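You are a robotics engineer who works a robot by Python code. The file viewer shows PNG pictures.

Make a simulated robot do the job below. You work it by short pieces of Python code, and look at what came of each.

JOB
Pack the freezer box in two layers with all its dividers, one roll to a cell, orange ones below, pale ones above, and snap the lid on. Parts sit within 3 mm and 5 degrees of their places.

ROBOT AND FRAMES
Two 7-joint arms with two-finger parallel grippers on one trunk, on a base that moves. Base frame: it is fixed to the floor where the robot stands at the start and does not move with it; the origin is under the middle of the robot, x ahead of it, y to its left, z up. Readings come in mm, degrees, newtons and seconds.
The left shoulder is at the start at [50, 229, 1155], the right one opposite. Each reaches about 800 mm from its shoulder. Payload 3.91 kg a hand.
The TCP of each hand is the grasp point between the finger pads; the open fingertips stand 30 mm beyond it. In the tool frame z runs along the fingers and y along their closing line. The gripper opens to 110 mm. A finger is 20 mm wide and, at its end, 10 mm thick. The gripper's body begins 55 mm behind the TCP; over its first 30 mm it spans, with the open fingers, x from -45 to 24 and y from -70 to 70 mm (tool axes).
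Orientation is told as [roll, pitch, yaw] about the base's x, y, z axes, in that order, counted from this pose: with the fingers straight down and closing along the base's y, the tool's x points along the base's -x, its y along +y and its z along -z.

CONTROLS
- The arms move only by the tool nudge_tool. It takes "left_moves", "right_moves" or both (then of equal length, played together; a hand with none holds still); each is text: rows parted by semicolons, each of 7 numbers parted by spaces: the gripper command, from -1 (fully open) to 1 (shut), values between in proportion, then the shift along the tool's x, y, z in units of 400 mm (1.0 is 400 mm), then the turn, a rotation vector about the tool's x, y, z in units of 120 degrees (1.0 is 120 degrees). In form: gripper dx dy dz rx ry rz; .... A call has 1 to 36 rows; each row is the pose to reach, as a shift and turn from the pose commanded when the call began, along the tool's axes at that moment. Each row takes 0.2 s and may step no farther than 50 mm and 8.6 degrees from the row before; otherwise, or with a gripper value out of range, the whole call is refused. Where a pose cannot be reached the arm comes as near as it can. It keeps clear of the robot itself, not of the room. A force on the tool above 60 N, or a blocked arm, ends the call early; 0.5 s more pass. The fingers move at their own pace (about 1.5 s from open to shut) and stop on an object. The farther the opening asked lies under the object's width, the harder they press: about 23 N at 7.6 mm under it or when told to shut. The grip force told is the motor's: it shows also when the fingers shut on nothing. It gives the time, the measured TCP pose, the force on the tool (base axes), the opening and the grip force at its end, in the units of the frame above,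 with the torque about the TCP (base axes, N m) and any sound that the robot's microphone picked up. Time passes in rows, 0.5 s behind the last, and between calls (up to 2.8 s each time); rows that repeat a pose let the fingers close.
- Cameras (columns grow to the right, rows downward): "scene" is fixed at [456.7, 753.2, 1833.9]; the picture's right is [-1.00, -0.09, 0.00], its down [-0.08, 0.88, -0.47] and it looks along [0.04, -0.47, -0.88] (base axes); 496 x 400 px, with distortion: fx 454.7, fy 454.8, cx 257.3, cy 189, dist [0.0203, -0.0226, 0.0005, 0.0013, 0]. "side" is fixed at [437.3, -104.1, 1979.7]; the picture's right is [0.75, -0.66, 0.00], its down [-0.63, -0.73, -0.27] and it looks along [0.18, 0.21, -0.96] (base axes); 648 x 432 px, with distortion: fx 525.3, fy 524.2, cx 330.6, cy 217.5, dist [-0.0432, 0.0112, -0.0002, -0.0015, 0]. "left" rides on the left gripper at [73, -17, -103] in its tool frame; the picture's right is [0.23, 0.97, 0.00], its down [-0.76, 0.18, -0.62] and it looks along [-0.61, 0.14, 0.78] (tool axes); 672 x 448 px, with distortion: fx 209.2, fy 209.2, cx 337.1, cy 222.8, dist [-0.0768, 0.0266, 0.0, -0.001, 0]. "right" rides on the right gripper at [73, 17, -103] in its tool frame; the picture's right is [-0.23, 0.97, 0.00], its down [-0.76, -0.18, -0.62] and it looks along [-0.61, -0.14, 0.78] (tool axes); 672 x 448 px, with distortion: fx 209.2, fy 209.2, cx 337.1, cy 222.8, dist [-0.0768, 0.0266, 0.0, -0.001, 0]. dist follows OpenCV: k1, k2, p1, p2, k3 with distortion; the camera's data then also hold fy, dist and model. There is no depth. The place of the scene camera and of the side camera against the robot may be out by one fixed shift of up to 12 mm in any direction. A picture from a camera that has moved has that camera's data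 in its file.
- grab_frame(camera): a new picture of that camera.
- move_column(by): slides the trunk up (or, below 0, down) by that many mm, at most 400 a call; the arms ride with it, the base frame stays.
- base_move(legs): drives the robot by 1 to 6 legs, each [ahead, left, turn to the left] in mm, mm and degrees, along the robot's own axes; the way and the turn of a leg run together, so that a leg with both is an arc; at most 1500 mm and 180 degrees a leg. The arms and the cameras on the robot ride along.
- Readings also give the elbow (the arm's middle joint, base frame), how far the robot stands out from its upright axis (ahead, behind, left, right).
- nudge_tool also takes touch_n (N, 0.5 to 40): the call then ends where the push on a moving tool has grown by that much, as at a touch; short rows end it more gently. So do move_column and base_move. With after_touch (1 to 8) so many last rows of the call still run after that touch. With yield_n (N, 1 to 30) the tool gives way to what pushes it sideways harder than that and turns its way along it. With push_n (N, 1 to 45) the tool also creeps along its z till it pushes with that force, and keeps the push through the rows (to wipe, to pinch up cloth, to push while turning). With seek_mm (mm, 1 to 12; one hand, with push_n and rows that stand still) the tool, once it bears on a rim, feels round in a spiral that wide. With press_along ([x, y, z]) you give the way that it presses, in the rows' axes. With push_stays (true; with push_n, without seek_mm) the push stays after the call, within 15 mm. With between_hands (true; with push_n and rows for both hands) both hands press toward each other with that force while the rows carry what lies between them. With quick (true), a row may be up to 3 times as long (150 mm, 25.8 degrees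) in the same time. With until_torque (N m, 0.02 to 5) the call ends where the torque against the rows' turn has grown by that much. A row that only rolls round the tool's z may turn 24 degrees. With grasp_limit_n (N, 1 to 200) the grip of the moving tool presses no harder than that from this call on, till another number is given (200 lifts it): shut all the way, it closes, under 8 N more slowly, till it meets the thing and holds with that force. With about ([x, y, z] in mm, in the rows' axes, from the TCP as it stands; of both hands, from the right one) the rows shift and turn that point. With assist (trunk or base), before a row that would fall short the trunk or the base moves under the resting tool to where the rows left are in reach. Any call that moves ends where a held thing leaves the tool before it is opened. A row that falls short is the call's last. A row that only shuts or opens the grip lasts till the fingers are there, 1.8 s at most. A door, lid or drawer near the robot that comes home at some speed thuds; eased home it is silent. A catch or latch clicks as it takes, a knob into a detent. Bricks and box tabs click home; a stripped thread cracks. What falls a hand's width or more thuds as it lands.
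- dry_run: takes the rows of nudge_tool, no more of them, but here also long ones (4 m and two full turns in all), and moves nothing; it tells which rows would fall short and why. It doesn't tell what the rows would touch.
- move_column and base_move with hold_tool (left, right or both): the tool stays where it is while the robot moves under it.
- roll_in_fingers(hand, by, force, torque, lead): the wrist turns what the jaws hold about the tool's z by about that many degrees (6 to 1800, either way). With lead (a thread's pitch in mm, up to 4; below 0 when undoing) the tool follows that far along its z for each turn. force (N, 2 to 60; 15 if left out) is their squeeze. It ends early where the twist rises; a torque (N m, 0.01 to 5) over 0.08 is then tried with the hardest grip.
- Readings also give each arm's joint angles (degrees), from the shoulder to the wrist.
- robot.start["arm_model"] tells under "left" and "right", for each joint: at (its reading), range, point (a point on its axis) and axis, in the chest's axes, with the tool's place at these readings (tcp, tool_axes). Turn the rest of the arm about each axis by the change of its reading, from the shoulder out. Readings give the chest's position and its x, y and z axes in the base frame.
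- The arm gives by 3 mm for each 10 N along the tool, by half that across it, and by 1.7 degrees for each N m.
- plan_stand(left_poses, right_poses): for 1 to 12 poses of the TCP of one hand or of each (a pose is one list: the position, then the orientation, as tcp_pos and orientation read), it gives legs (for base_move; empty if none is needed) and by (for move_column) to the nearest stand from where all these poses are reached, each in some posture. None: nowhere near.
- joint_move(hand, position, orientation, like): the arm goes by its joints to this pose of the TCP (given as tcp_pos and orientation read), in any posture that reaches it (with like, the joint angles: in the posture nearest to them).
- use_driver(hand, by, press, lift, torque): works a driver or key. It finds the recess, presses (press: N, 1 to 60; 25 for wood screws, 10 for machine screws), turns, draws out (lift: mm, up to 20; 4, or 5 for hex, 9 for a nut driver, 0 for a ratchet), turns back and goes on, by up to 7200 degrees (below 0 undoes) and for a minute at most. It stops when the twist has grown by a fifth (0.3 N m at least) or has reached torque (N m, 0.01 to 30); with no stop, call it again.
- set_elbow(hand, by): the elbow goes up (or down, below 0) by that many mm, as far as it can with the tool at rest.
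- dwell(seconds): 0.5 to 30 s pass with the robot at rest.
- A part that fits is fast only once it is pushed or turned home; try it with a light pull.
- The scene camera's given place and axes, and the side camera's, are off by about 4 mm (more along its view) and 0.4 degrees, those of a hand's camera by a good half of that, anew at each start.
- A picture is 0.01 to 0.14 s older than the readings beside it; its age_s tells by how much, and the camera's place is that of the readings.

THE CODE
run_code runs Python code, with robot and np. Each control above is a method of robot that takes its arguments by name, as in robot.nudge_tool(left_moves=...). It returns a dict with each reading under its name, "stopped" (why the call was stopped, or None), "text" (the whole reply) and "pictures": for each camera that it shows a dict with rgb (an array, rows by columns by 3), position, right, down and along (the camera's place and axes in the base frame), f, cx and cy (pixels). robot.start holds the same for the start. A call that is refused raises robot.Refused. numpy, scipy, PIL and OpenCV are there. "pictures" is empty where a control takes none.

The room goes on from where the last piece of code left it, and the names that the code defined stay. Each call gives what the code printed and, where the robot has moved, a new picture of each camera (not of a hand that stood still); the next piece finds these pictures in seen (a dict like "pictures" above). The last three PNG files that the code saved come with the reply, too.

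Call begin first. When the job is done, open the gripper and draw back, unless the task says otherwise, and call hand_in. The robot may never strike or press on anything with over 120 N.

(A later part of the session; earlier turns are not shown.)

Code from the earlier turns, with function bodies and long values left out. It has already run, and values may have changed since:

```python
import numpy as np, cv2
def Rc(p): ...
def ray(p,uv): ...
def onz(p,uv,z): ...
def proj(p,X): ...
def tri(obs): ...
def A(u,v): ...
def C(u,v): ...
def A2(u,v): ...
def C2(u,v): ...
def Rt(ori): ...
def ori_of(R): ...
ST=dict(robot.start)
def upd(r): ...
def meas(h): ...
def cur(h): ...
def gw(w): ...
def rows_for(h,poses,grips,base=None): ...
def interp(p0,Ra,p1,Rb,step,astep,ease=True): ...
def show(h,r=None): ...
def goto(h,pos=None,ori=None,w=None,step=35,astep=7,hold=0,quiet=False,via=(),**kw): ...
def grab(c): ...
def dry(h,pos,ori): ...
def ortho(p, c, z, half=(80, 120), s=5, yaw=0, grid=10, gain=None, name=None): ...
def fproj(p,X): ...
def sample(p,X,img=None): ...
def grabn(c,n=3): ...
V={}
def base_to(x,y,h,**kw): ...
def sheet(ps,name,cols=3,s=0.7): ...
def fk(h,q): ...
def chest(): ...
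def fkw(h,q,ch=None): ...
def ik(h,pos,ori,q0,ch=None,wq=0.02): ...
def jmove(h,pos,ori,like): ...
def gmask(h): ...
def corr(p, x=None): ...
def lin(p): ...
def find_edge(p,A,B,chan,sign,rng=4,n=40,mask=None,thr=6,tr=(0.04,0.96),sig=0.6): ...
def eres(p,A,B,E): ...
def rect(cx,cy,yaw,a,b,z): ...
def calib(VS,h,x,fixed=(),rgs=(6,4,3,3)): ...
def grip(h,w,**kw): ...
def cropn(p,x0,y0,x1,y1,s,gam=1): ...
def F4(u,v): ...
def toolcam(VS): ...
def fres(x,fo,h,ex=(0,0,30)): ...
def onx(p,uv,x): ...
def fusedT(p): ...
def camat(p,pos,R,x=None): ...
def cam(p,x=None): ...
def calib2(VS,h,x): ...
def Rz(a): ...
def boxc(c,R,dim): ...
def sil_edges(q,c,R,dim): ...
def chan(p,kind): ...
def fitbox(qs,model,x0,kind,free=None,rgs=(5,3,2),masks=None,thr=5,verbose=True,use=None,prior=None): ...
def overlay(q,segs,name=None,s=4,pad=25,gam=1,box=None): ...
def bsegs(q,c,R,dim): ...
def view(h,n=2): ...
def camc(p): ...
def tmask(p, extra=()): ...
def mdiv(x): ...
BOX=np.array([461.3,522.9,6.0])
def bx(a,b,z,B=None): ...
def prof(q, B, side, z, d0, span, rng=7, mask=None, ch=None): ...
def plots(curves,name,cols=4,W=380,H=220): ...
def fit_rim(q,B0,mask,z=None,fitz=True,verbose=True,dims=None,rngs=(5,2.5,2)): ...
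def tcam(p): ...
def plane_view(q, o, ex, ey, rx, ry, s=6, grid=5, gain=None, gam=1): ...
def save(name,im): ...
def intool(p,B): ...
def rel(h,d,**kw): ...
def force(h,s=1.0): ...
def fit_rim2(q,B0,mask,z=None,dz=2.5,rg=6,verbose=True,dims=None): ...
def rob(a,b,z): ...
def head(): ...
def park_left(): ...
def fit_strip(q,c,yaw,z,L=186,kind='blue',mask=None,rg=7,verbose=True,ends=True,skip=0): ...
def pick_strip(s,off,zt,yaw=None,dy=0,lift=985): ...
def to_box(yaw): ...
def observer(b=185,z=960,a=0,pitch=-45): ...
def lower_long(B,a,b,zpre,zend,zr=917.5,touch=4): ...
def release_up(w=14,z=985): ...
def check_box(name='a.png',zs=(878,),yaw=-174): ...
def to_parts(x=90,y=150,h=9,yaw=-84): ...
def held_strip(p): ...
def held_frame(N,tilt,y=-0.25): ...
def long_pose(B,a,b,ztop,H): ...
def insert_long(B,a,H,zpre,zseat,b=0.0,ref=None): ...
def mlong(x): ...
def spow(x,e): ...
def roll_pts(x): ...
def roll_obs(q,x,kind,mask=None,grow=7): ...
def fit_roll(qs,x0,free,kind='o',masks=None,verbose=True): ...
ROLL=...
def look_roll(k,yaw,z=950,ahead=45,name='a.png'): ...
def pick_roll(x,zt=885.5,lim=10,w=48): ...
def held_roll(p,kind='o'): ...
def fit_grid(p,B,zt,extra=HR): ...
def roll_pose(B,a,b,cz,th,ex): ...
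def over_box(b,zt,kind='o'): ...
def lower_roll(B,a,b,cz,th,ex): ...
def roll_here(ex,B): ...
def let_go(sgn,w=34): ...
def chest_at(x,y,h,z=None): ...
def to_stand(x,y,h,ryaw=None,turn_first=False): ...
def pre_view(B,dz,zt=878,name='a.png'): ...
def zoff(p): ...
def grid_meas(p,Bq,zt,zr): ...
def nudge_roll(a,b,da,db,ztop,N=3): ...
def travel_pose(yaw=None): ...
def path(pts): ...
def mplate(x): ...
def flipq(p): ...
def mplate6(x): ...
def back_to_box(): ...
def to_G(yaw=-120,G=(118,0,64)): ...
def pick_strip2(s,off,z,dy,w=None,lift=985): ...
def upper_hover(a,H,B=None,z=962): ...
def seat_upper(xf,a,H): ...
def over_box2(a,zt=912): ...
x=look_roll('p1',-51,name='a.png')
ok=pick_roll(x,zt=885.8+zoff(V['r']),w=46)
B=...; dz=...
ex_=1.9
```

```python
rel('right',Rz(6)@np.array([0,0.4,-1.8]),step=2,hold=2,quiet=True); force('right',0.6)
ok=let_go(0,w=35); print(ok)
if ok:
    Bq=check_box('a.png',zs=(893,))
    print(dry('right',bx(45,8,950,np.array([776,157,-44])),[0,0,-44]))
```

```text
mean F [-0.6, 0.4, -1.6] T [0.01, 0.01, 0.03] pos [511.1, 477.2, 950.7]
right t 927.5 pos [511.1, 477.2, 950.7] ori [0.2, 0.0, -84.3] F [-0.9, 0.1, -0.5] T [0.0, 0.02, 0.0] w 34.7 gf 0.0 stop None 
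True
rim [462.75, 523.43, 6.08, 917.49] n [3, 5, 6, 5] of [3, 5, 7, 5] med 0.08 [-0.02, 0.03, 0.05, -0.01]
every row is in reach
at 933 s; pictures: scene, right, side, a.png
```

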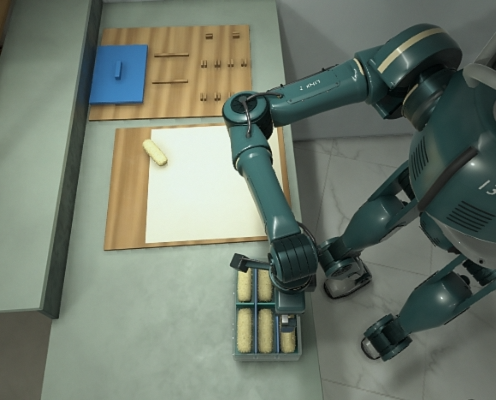

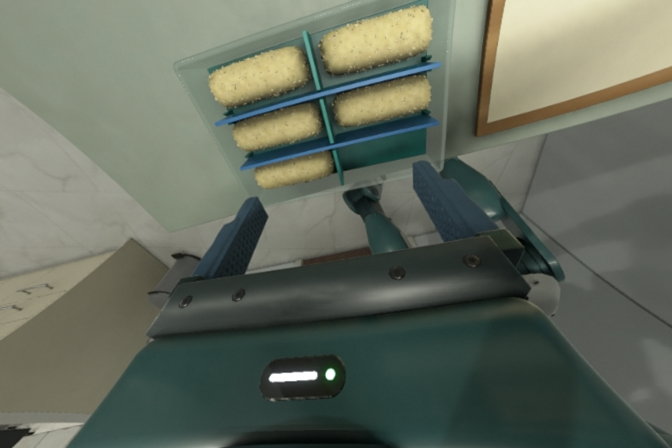

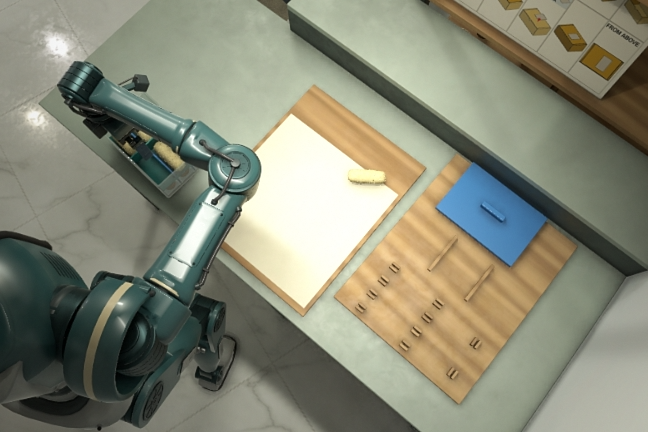

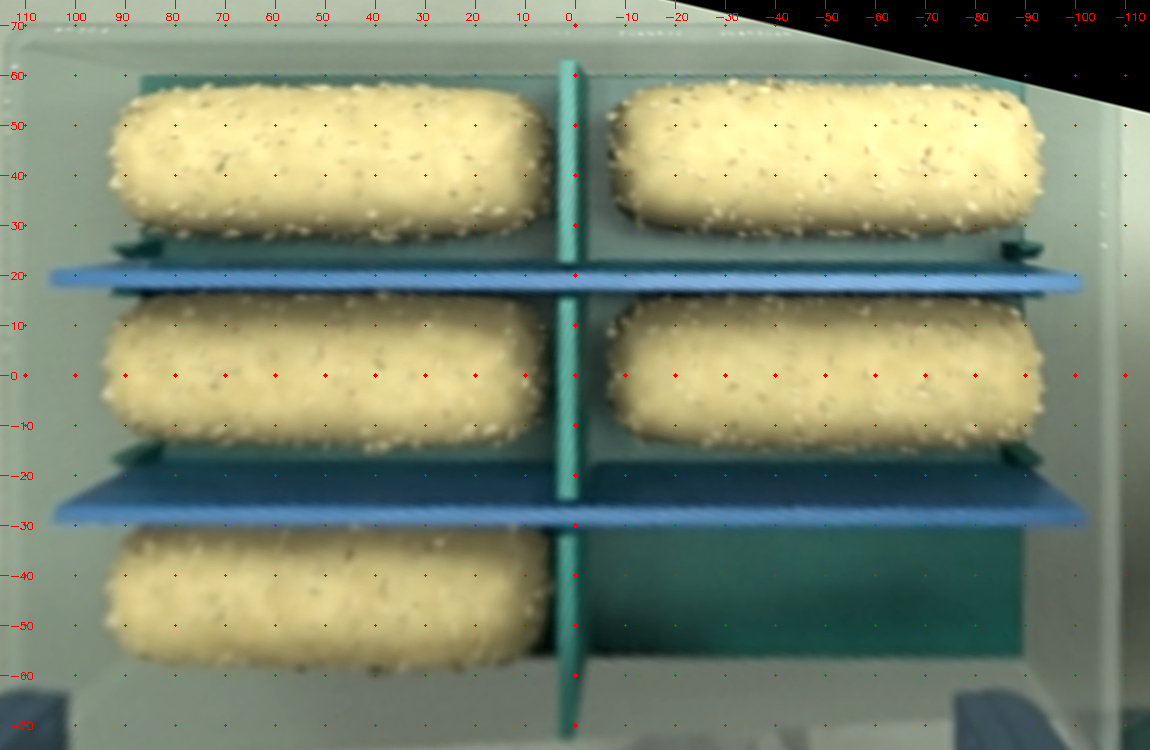

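```python
x=look_roll('p2',-44,name='a.png'); print(x); show('right')
```

```text
no view
None
right t 941.3 pos [813.3, 132.4, 950.2] ori [0.2, 0.0, -43.9] F [0.7, 0.3, 0.4] T [0.01, 0.0, 0.03] w 50.5 gf 0.1 stop None
at 941 s; pictures: scene, right, side, a.png
```

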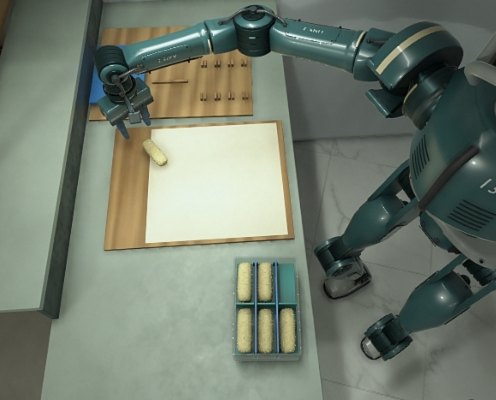

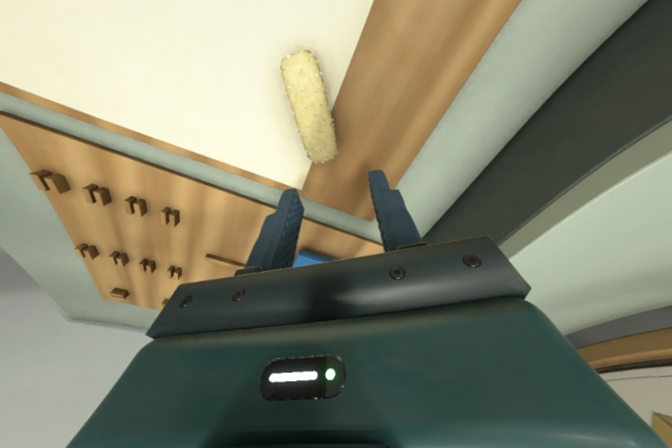

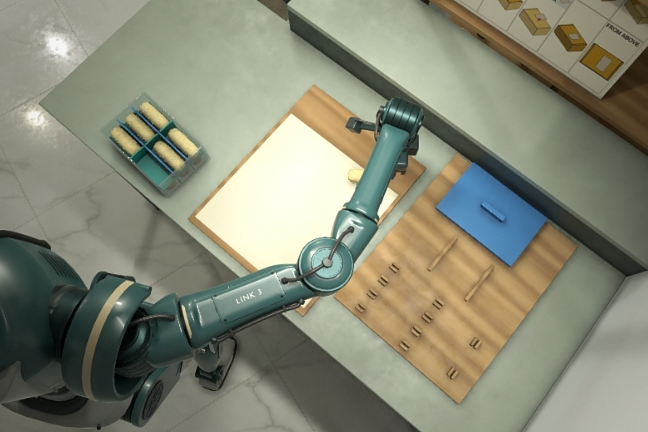

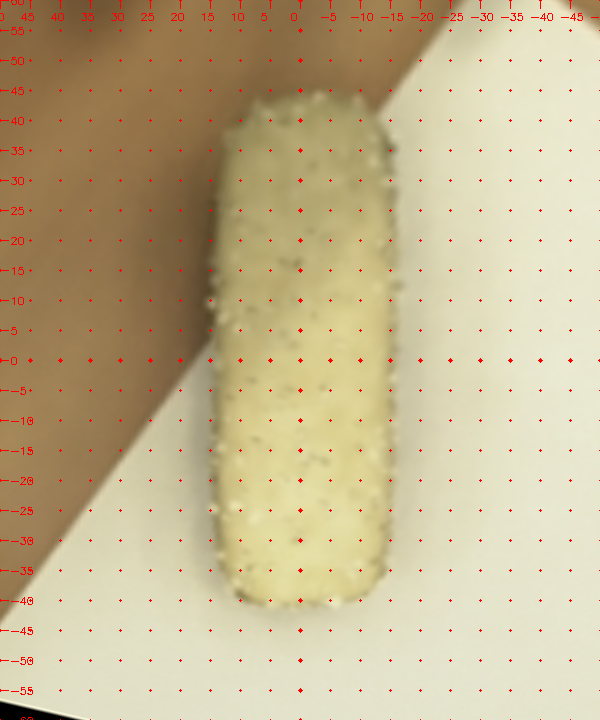

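```python
c=np.array(ROLL['p2'][:2],float); print(c)
x=np.r_[c+Rz(-44)[:2,:2]@np.array([0.5,-0.4]),-44.7]
ok=pick_roll(x,zt=885.8+zoff(V['r']),w=46); print(ok)
if ok:
    B,ex_,dz=over_box2(-15); print(B,ex_,dz)
```

```text
[775.8 157.4]
right t 946.6 pos [776.2, 157.3, 885.7] ori [0.1, 0.0, -45.0] F [-0.1, -0.6, 0.1] T [-0.01, -0.03, 0.05] w 29.5 gf 8.8 stop None 
right t 949.6 pos [776.2, 155.7, 999.1] ori [0.1, 0.0, -45.0] F [1.1, 0.4, -0.3] T [0.0, 0.0, -0.01] w 29.5 gf 8.2 stop None 
True
held roll near end 44.6
rim [461.69, 521.67, 5.85, 918.41] n [7, 0, 3, 5] of [7, 0, 3, 6] med 0.06 [-0.01, 0.0, -0.05, 0.06]
strips at [np.float64(-22.4), np.float64(21.1)]
prior in cmd frame [462.3 521.3] dz 0.7
[461.9 521.5   6. ] 1.7999999999999545 0.8039059774563384
at 954 s; pictures: scene, right, side, a.png
```

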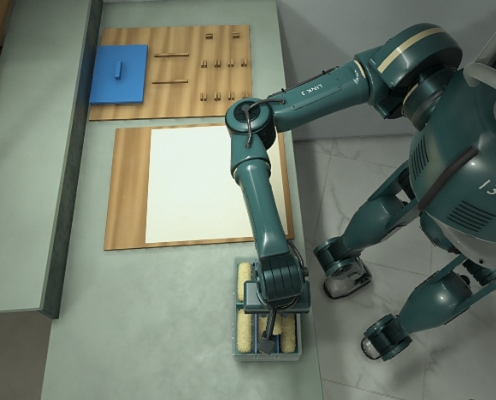

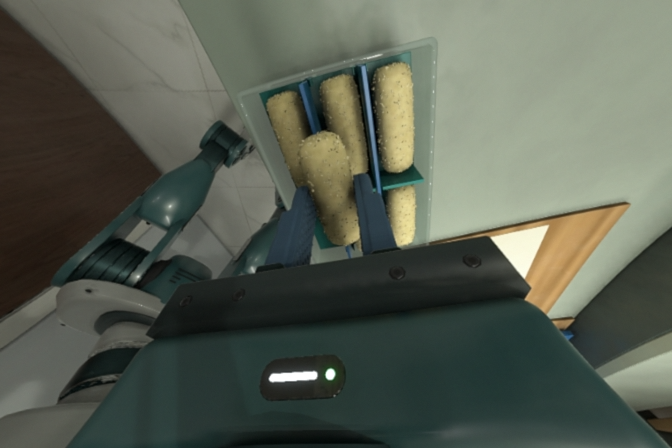

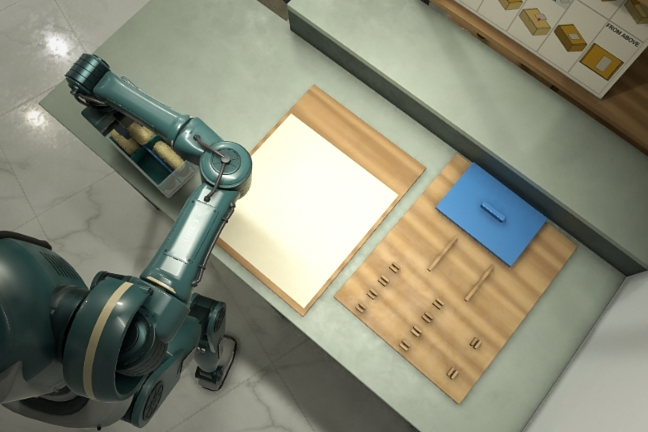

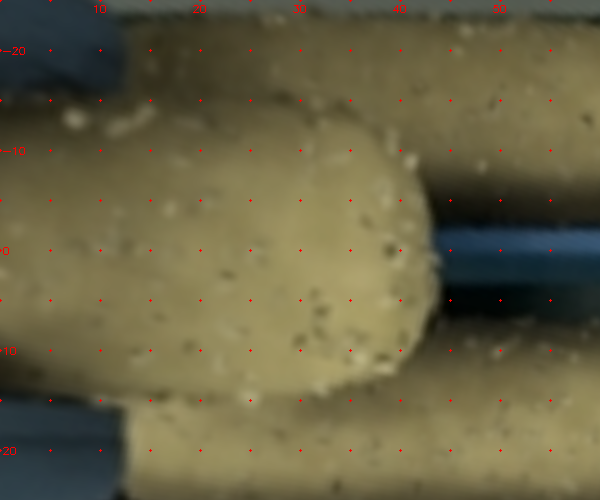

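```python
ex_=1.0
r=lower_roll(B,-42.9,-47.8,926.3+dz,0,ex_); force('right',1.0)
pre_view(B,dz,zt=912)
```

```text
right t 956.8 pos [424.7, 469.1, 950.8] ori [-0.2, 0.0, -84.2] F [-0.3, 0.1, 0.1] T [0.03, -0.01, 0.03] w 29.5 gf 8.8 stop None 
roll centre by reading [-43.7 -49.4 926.3]
mean F [0.2, 0.3, -0.6] T [-0.03, -0.02, 0.01] pos [424.6, 469.1, 951.0]
at 958 s; pictures: scene, right, side, a.png
```

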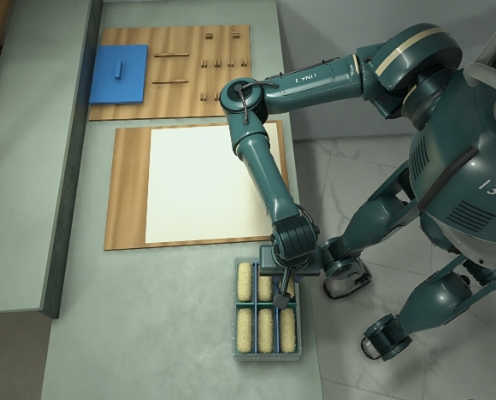

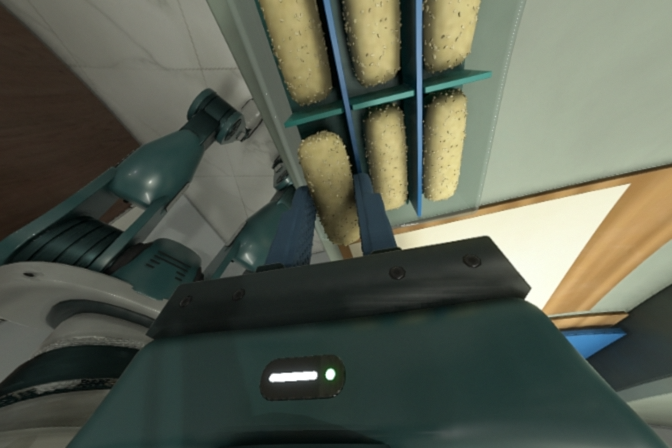

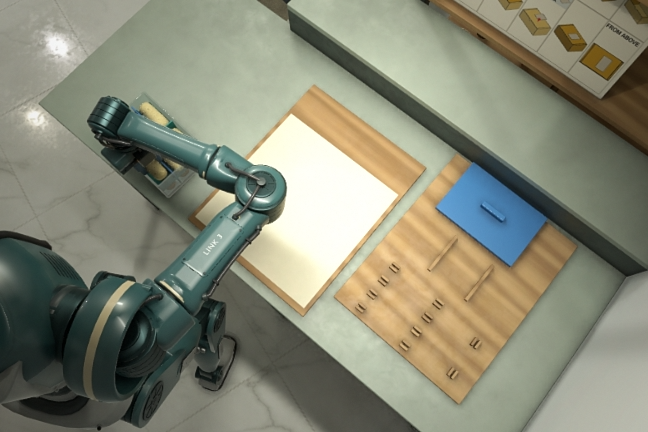

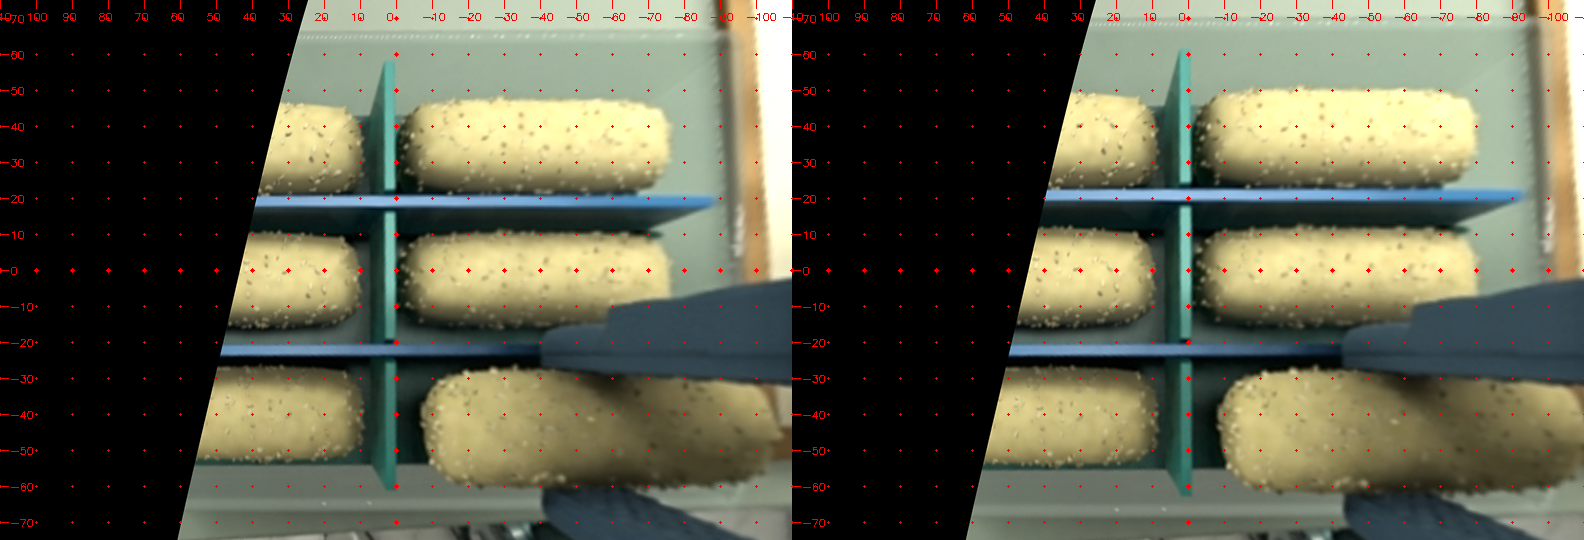

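```python
rel('right',Rz(6)@np.array([-0.4,0.8,0]),step=2,hold=2,quiet=True); force('right',0.6)
ok=let_go(0,w=35); print(ok)
if ok:
    Bq=check_box('a.png',zs=(893,))
    goto('right',bx(-80,0,1005),[0,0,-174],hold=2,quiet=True); p=view('right',3); q=cam(p); V['final_top']=p
    B2=fit_rim2(q,BOX,tmask(p),z=917.5)
    save('b.png',np.vstack([ortho(q,B2[:2],z,half=(75,115),s=5,yaw=B2[2],gain=(3,99)) for z in (893,917.5)]))
```

```text
mean F [-0.5, 0.0, 0.3] T [0.02, -0.02, -0.04] pos [424.3, 469.4, 951.0]
right t 960.3 pos [424.1, 469.4, 951.1] ori [0.4, 0.0, -84.1] F [0.7, -0.9, 0.6] T [0.0, -0.02, 0.0] w 34.6 gf 0.2 stop None 
True
rim [462.31, 523.3, 6.04, 918.05] n [3, 4, 6, 5] of [3, 4, 7, 5] med 0.07 [-0.06, 0.11, -0.03, 0.01]
rim [462.56, 523.31, 5.85, 917.49] n [0, 3, 8, 6] of [0, 3, 8, 6] med 0.04 [0.0, -0.01, 0.04, -0.03]
at 967 s; pictures: scene, right, side, a.png, b.png
```

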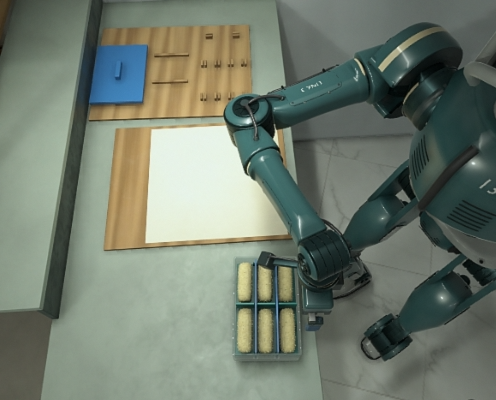

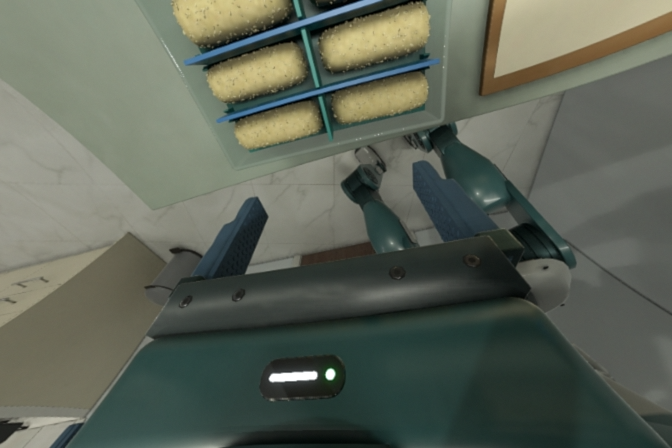

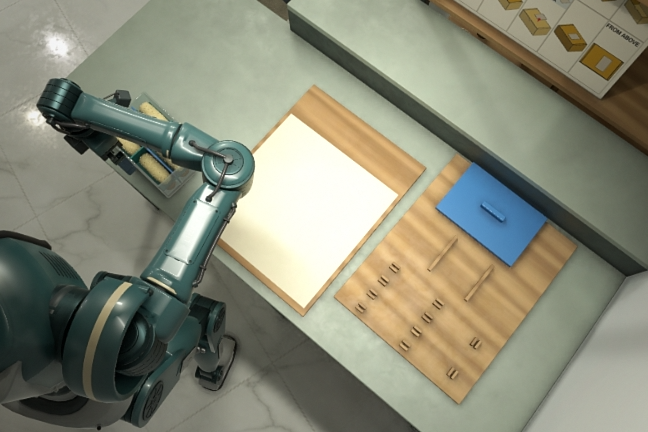

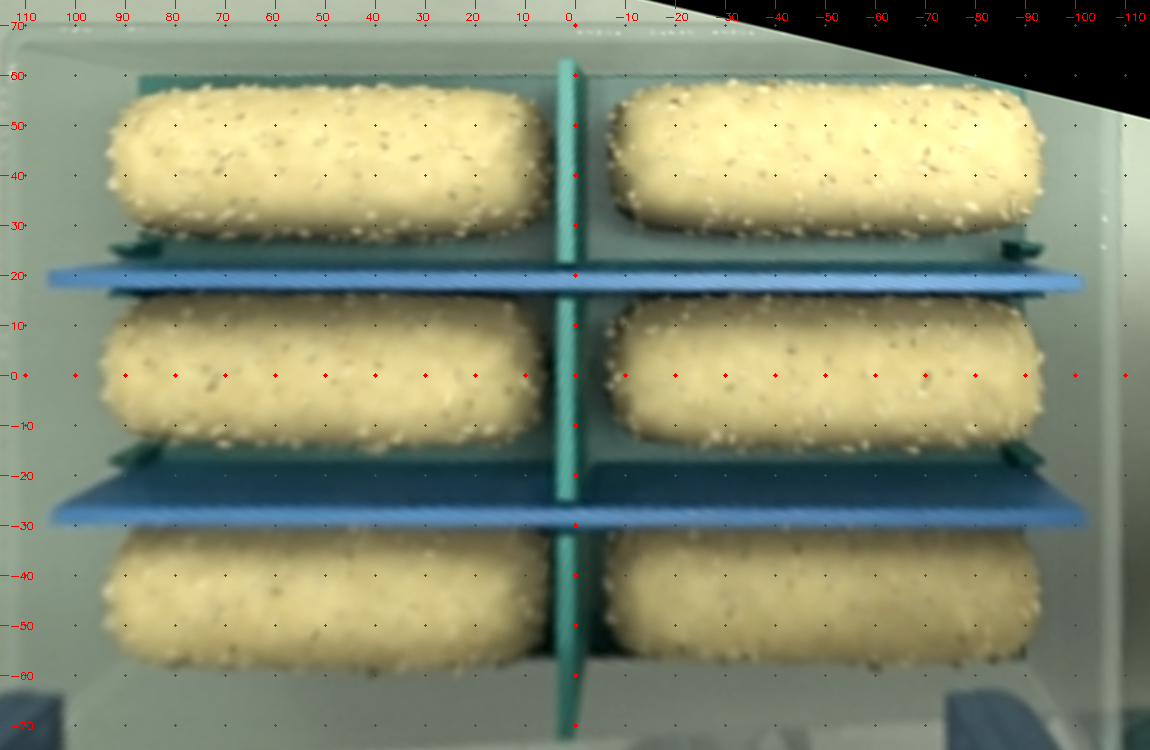

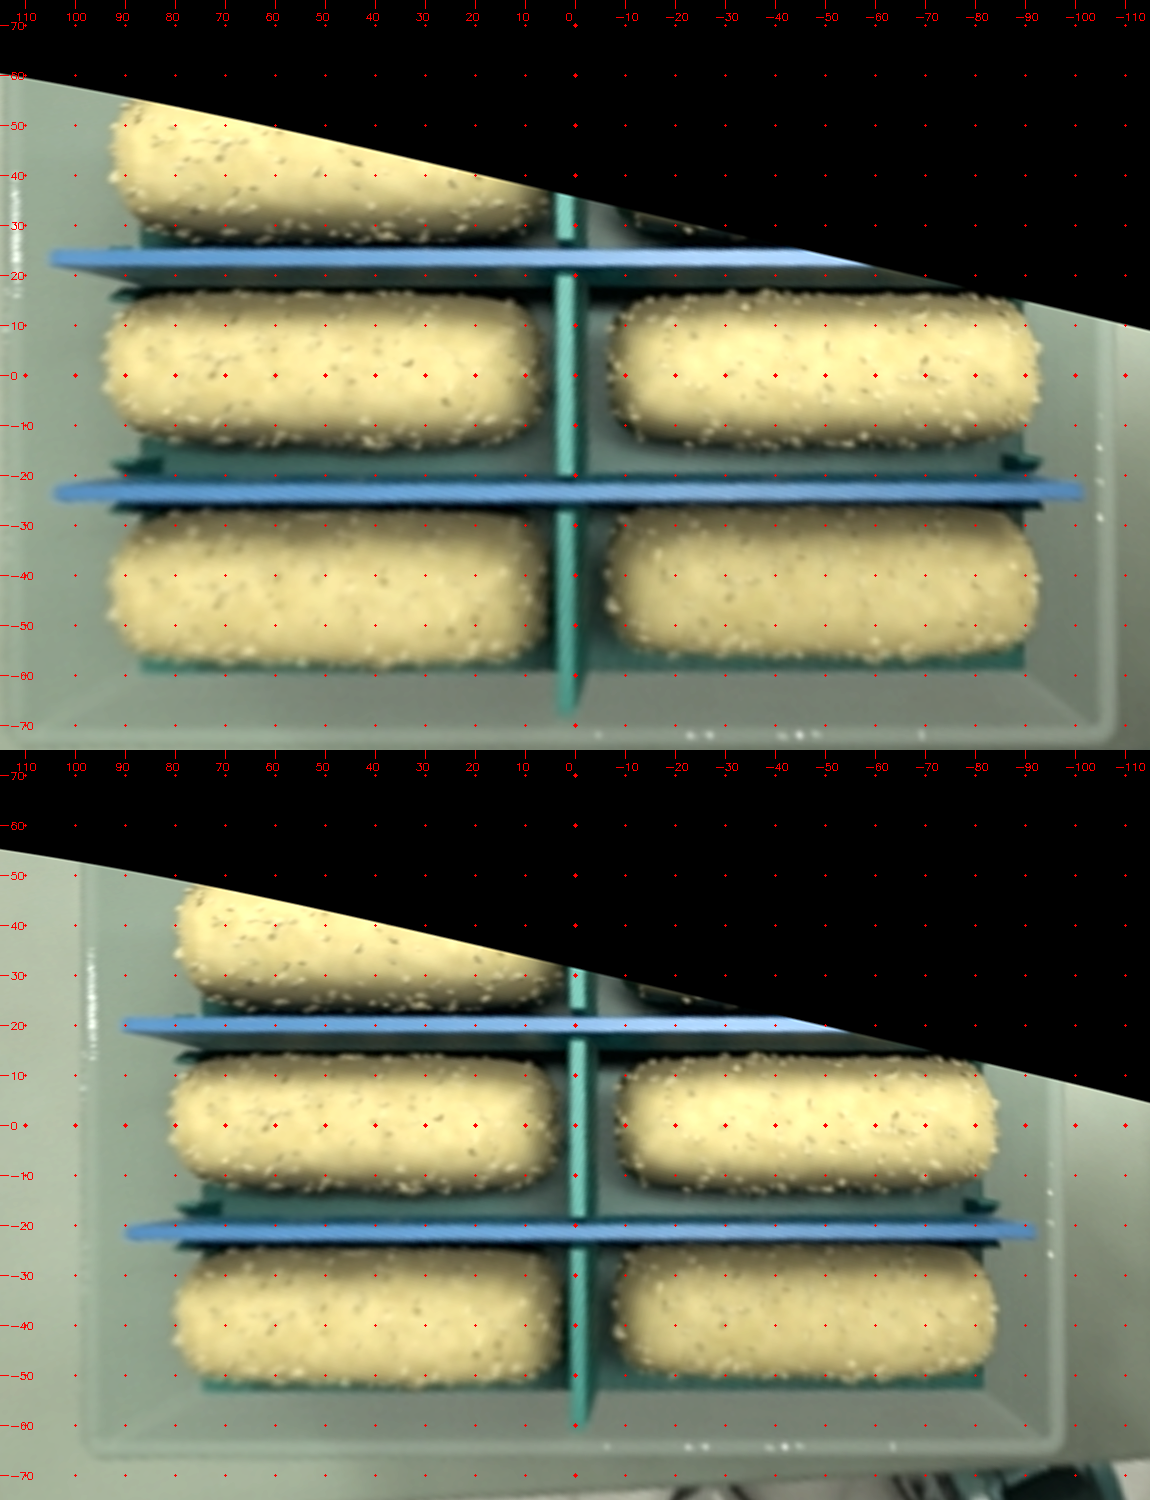

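```python
travel_pose(head()-146)
ok=path([(30,300,64),(76,-5,64),(118,0,64)]); print(ok); show('right')
print(ST['right elbow'] if 'right elbow' in ST else [k for k in ST])
for pos in ([925,-88.5,960],[925,-88.5,897],[935,-150,990],[920,-130,990]):
    print(pos,dry('right',pos,[0,0,-82]))
```

```text
base [[-19.649473908089988, 41.29501392583965, 0.0], [0, 0, 29.20700417269927]] -> [29.6, 304.7, 64.7] [30.6, 301.9, 1184.3] [0.4309, 0.9024, 0.0001] stop None out [495.0, 295.0, 589.0, 501.0]
base [[-257.3836266456768, -173.21212063455263, 0.0]] -> [80.5, -4.3, 64.9] [77.1, -5.0, 1183.2] [0.4242, 0.9056, 0.0004] stop None out [495.0, 295.0, 588.0, 502.0]
base [[21.87715650992408, -34.91704487840125, 0.0], [0, 0, -0.9007283631663938]] -> [120.3, 0.9, 64.0] [116.9, 1.6, 1184.3] [0.4388, 0.8986, -0.0001] stop None out [495.0, 295.0, 588.0, 502.0]
True
right t 976.0 pos [445.5, 285.2, 1059.3] ori [0.2, 0.3, -82.3] F [0.6, 0.3, -0.5] T [0.05, 0.01, 0.04] w 109.9 gf 0.0 stop None 
['stopped', 'text', 'time', 'left_tcp_pos', 'left_orientation', 'left_force', 'left_wrist_torque', 'left_width', 'left_grip_force', 'left_joint angles', 'left_elbow', 'right_tcp_pos', 'right_orientation', 'right_force', 'right_wrist_torque', 'right_width', 'right_grip_force', 'right_joint angles', 'right_elbow', 'trunk travel left (down, up)', 'robot x, y, heading', 'stands out', 'chest position', 'chest axes', 'pictures', 'arm_model', "left joints allow a turn about the tool's z of", "right joints allow a turn about the tool's z of", 'left_mean force', 'right_mean force', 'right hand out of reach, approached as far as the arm can', 'stopped in row 5 (right hand)', 'stopped in row 11 (right hand)', 'stopped in row 16 (right hand)', 'stopped in row 8 (right hand)', 'stopped in row 19 (right hand)', 'stopped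 in row 3 (right hand)', 'stopped in row 2 (right hand)']
[925, -88.5, 960] every row is in reach
[925, -88.5, 897] every row is in reach
[935, -150, 990] every row is in reach
[920, -130, 990] every row is in reach
at 976 s; pictures: scene, right, left, side
```

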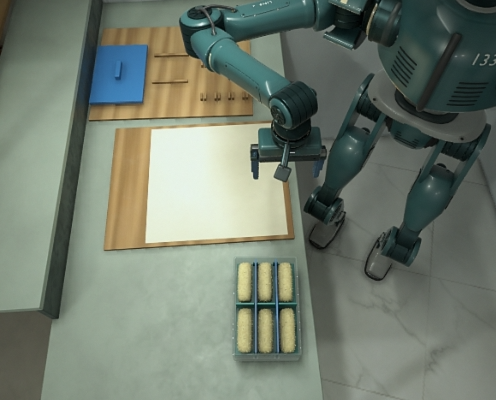

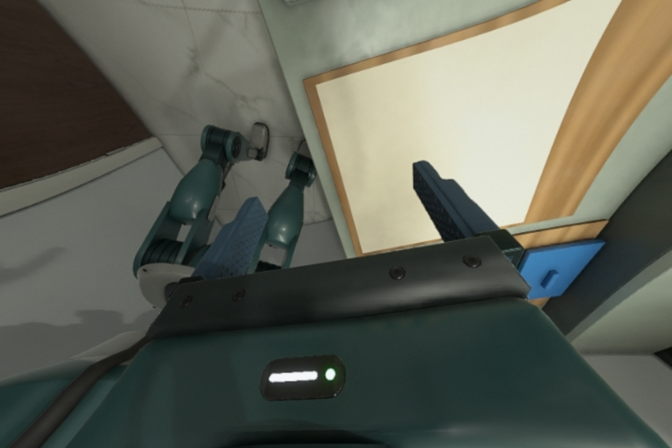

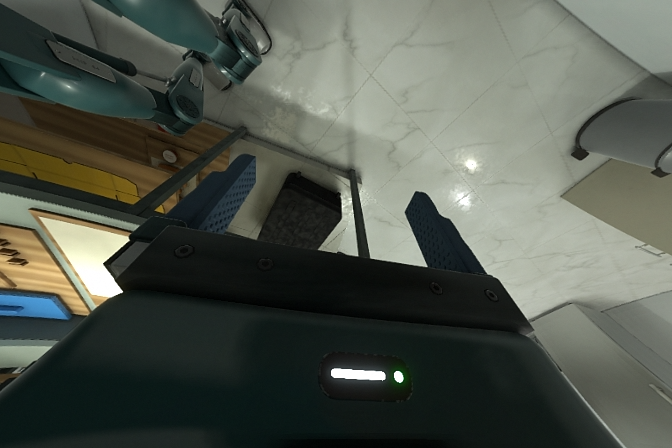

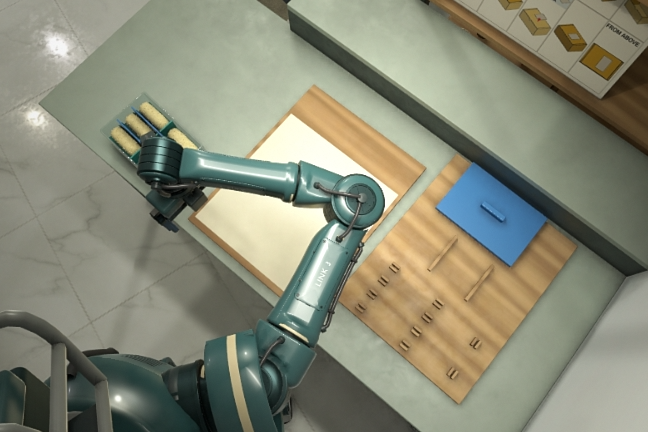

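```python
LID=np.array([925,-88.5,8.2])
V['l']=[]
goto('right',bx(-110,0,960,LID),[0,0,-81.8],w=60,via=[([600,120,1060],None),(bx(-110,0,1020,LID),None)],hold=2); V['l'].append(view('right',3)); print(ST['right_elbow'])
goto('right',bx(0,25,990,LID),[0,0,-81.8],via=[(bx(-80,10,990,LID),None)],hold=2); V['l'].append(view('right',3)); print(ST['right_elbow'])
save('a.png',np.vstack([ortho(cam(p),LID[:2],866,half=(85,120),s=4.5,yaw=LID[2],gain=(3,99)) for p in V['l']]))
save('b.png',cv2.resize(V['l'][0]['rgb'],None,fx=2,fy=2,interpolation=cv2.INTER_CUBIC))
```

```text
right t 981.3 pos [816.7, -104.4, 959.7] ori [-0.1, -0.1, -81.7] F [-0.1, -0.4, -0.4] T [-0.02, 0.0, -0.01] w 59.4 gf 0.0 stop None 
[574.8, -269.0, 1190.1]
right t 983.3 pos [922.5, -64.3, 990.2] ori [-0.1, 0.0, -81.7] F [-0.5, 0.3, -0.7] T [0.01, 0.0, -0.01] w 59.4 gf 0.0 stop None 
[640.5, -160.3, 1179.2]
at 983 s; pictures: scene, right, side, a.png, b.png
```

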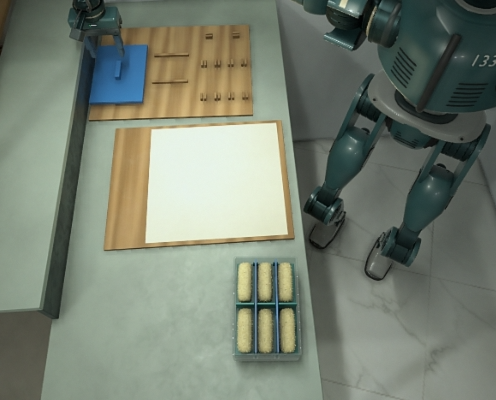

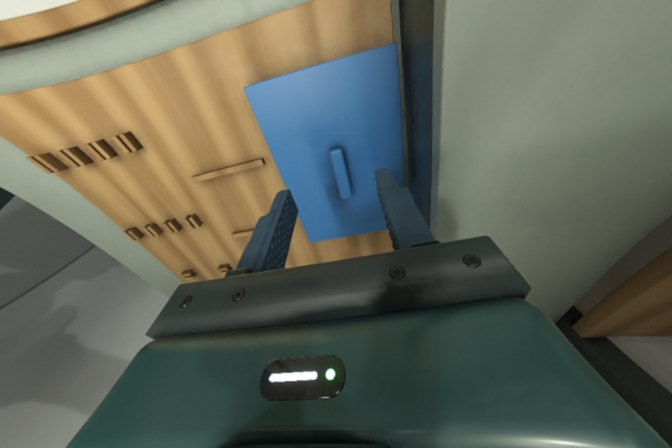

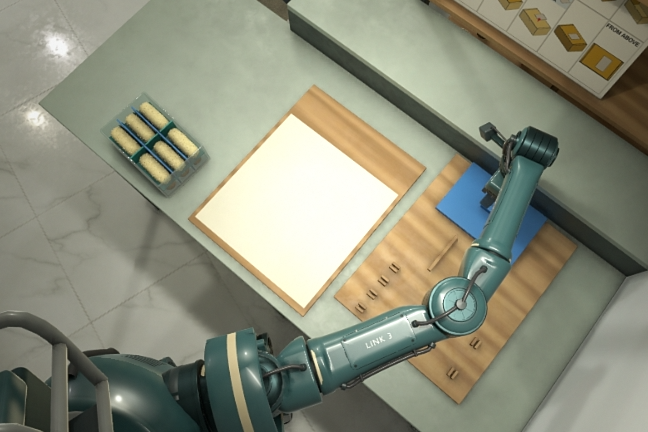

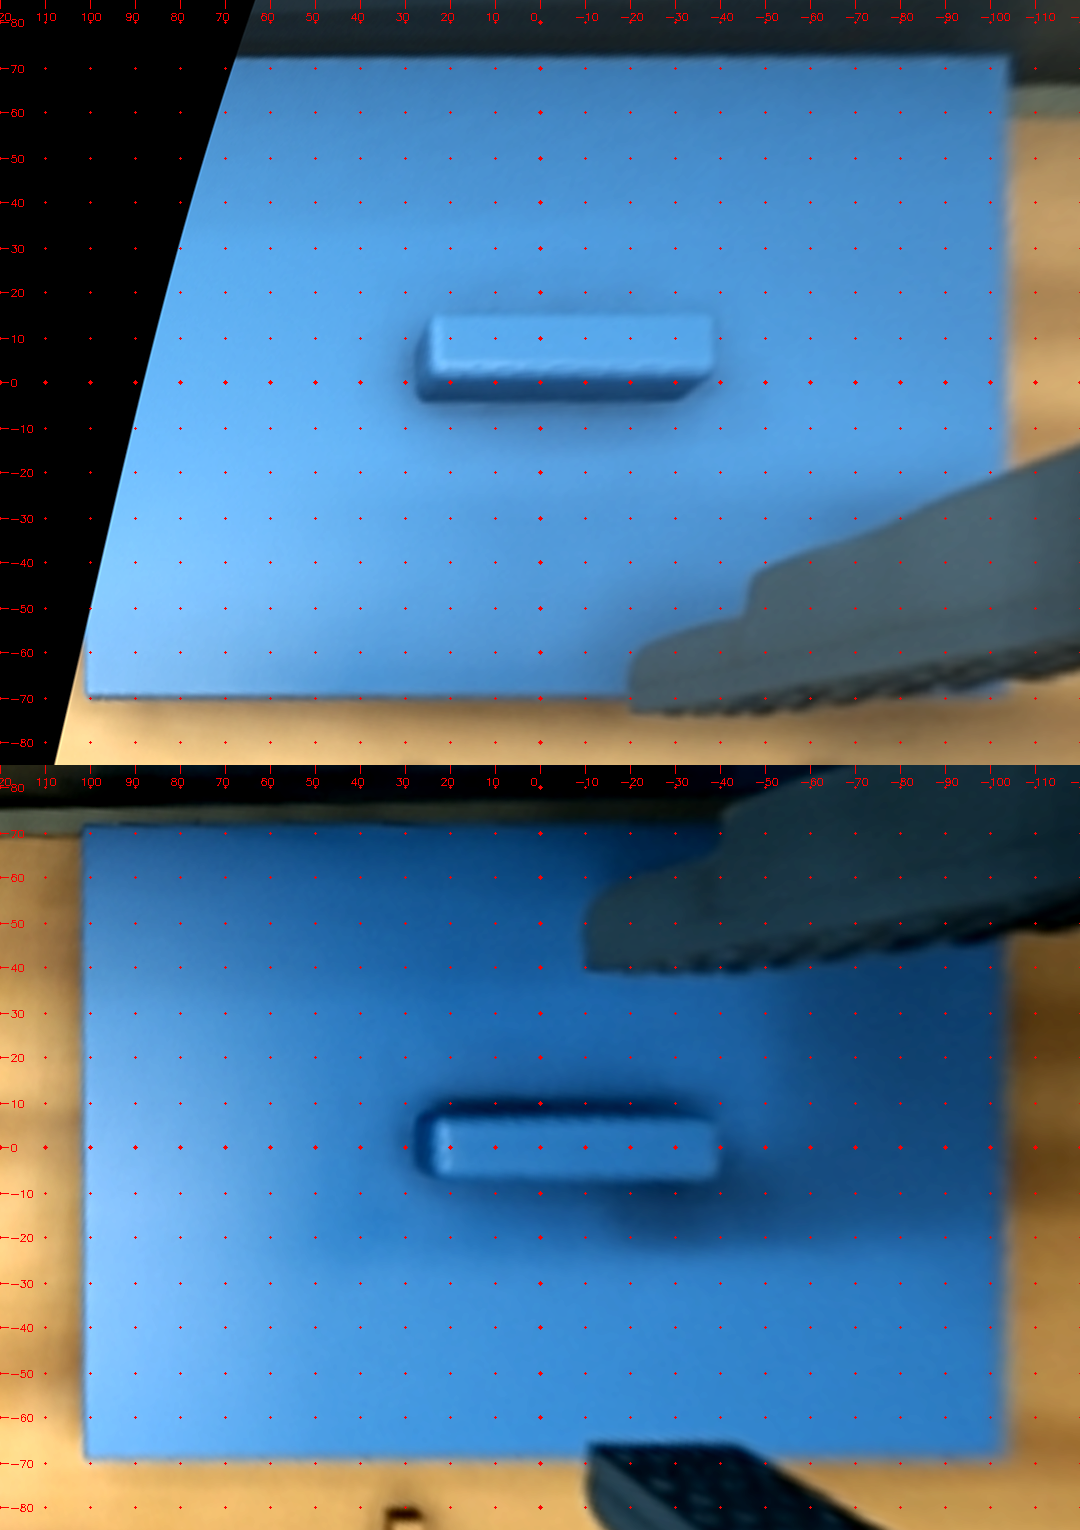

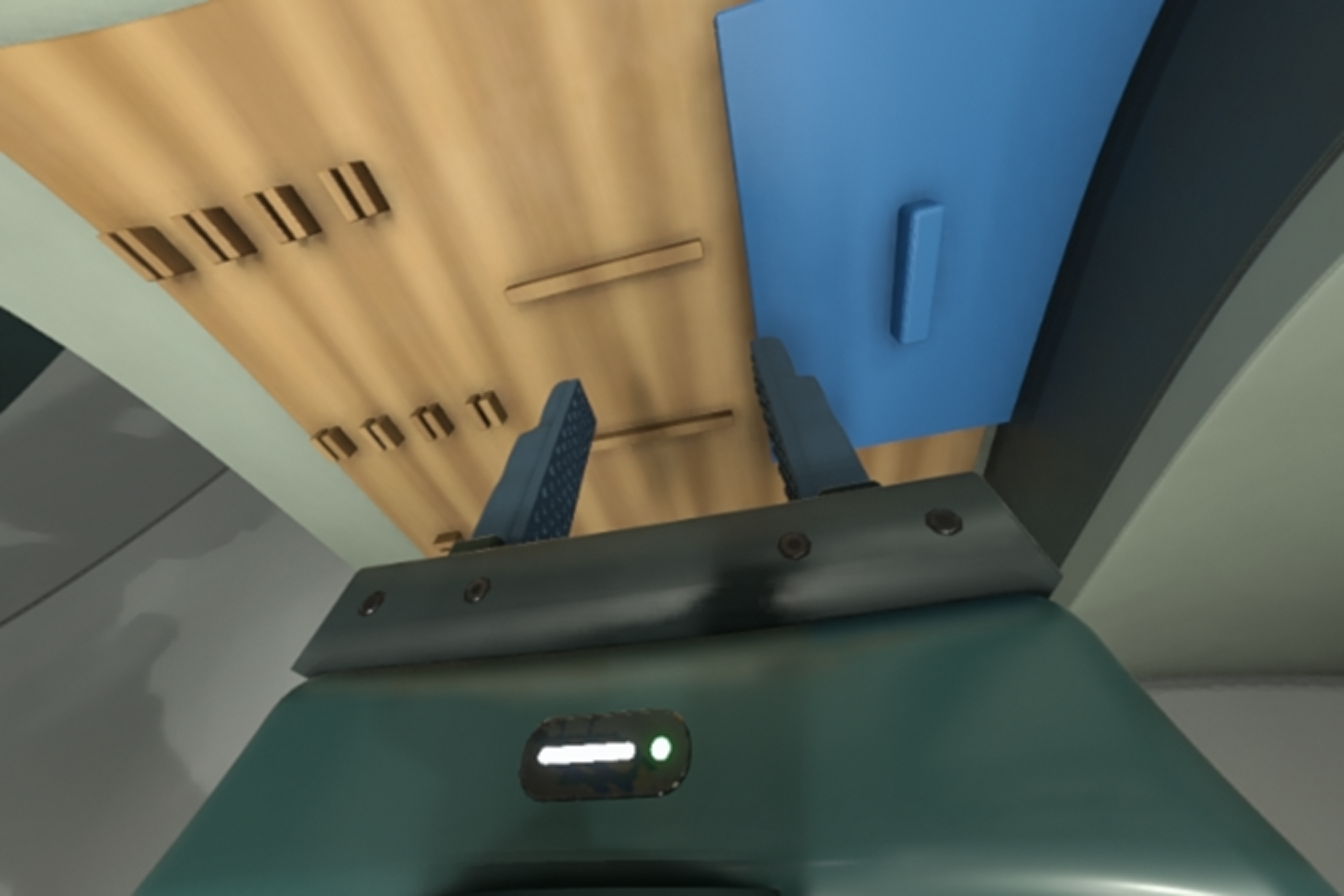

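```python
goto('right',bx(-20,35,945,LID),[0,0,-81.8],w=40,hold=2); V['l'].append(view('right',3))
goto('right',bx(0,35,945,LID),[0,0,-81.8],hold=2); V['l'].append(view('right',3))
qs=[cam(p) for p in V['l']]; ms=[tmask(p) for p in V['l']]
far=V['lidfar1']
xl=fitbox(qs,mplate,[926,-89.5,8.2,865,140,203,16],'blue',masks=ms,free=(0,1,2,3,4,5))
xl2=fitbox(qs+[cam(far)],mplate,xl,'blue',masks=ms+[tmask(far)],free=(0,1,2,3,4,5,6))
save('a.png',np.vstack([ortho(q,xl[:2],xl[3],half=(80,115),s=4.5,yaw=xl[2],gain=(3,99)) for q in qs[2:]]))
save('b.png',cropn(far,520,160,672,310,7))
```

```text
right t 984.4 pos [899.8, -55.7, 946.3] ori [0.0, 0.1, -81.9] F [0.2, -0.5, 0.2] T [0.04, 0.01, 0.0] w 40.5 gf 0.0 stop None 
right t 985.2 pos [919.7, -53.9, 945.7] ori [-0.1, 0.1, -81.8] F [0.4, -0.3, 0.2] T [-0.07, -0.02, 0.01] w 40.5 gf 0.1 stop None 
[926.27, -88.63, 8.23, 867.37, 140.09, 204.29, 16.0] n 478 med 0.17
[926.28, -88.65, 8.24, 867.32, 140.15, 204.27, 17.51] n 588 med 0.16
at 985 s; pictures: scene, right, side, a.png, b.png
```

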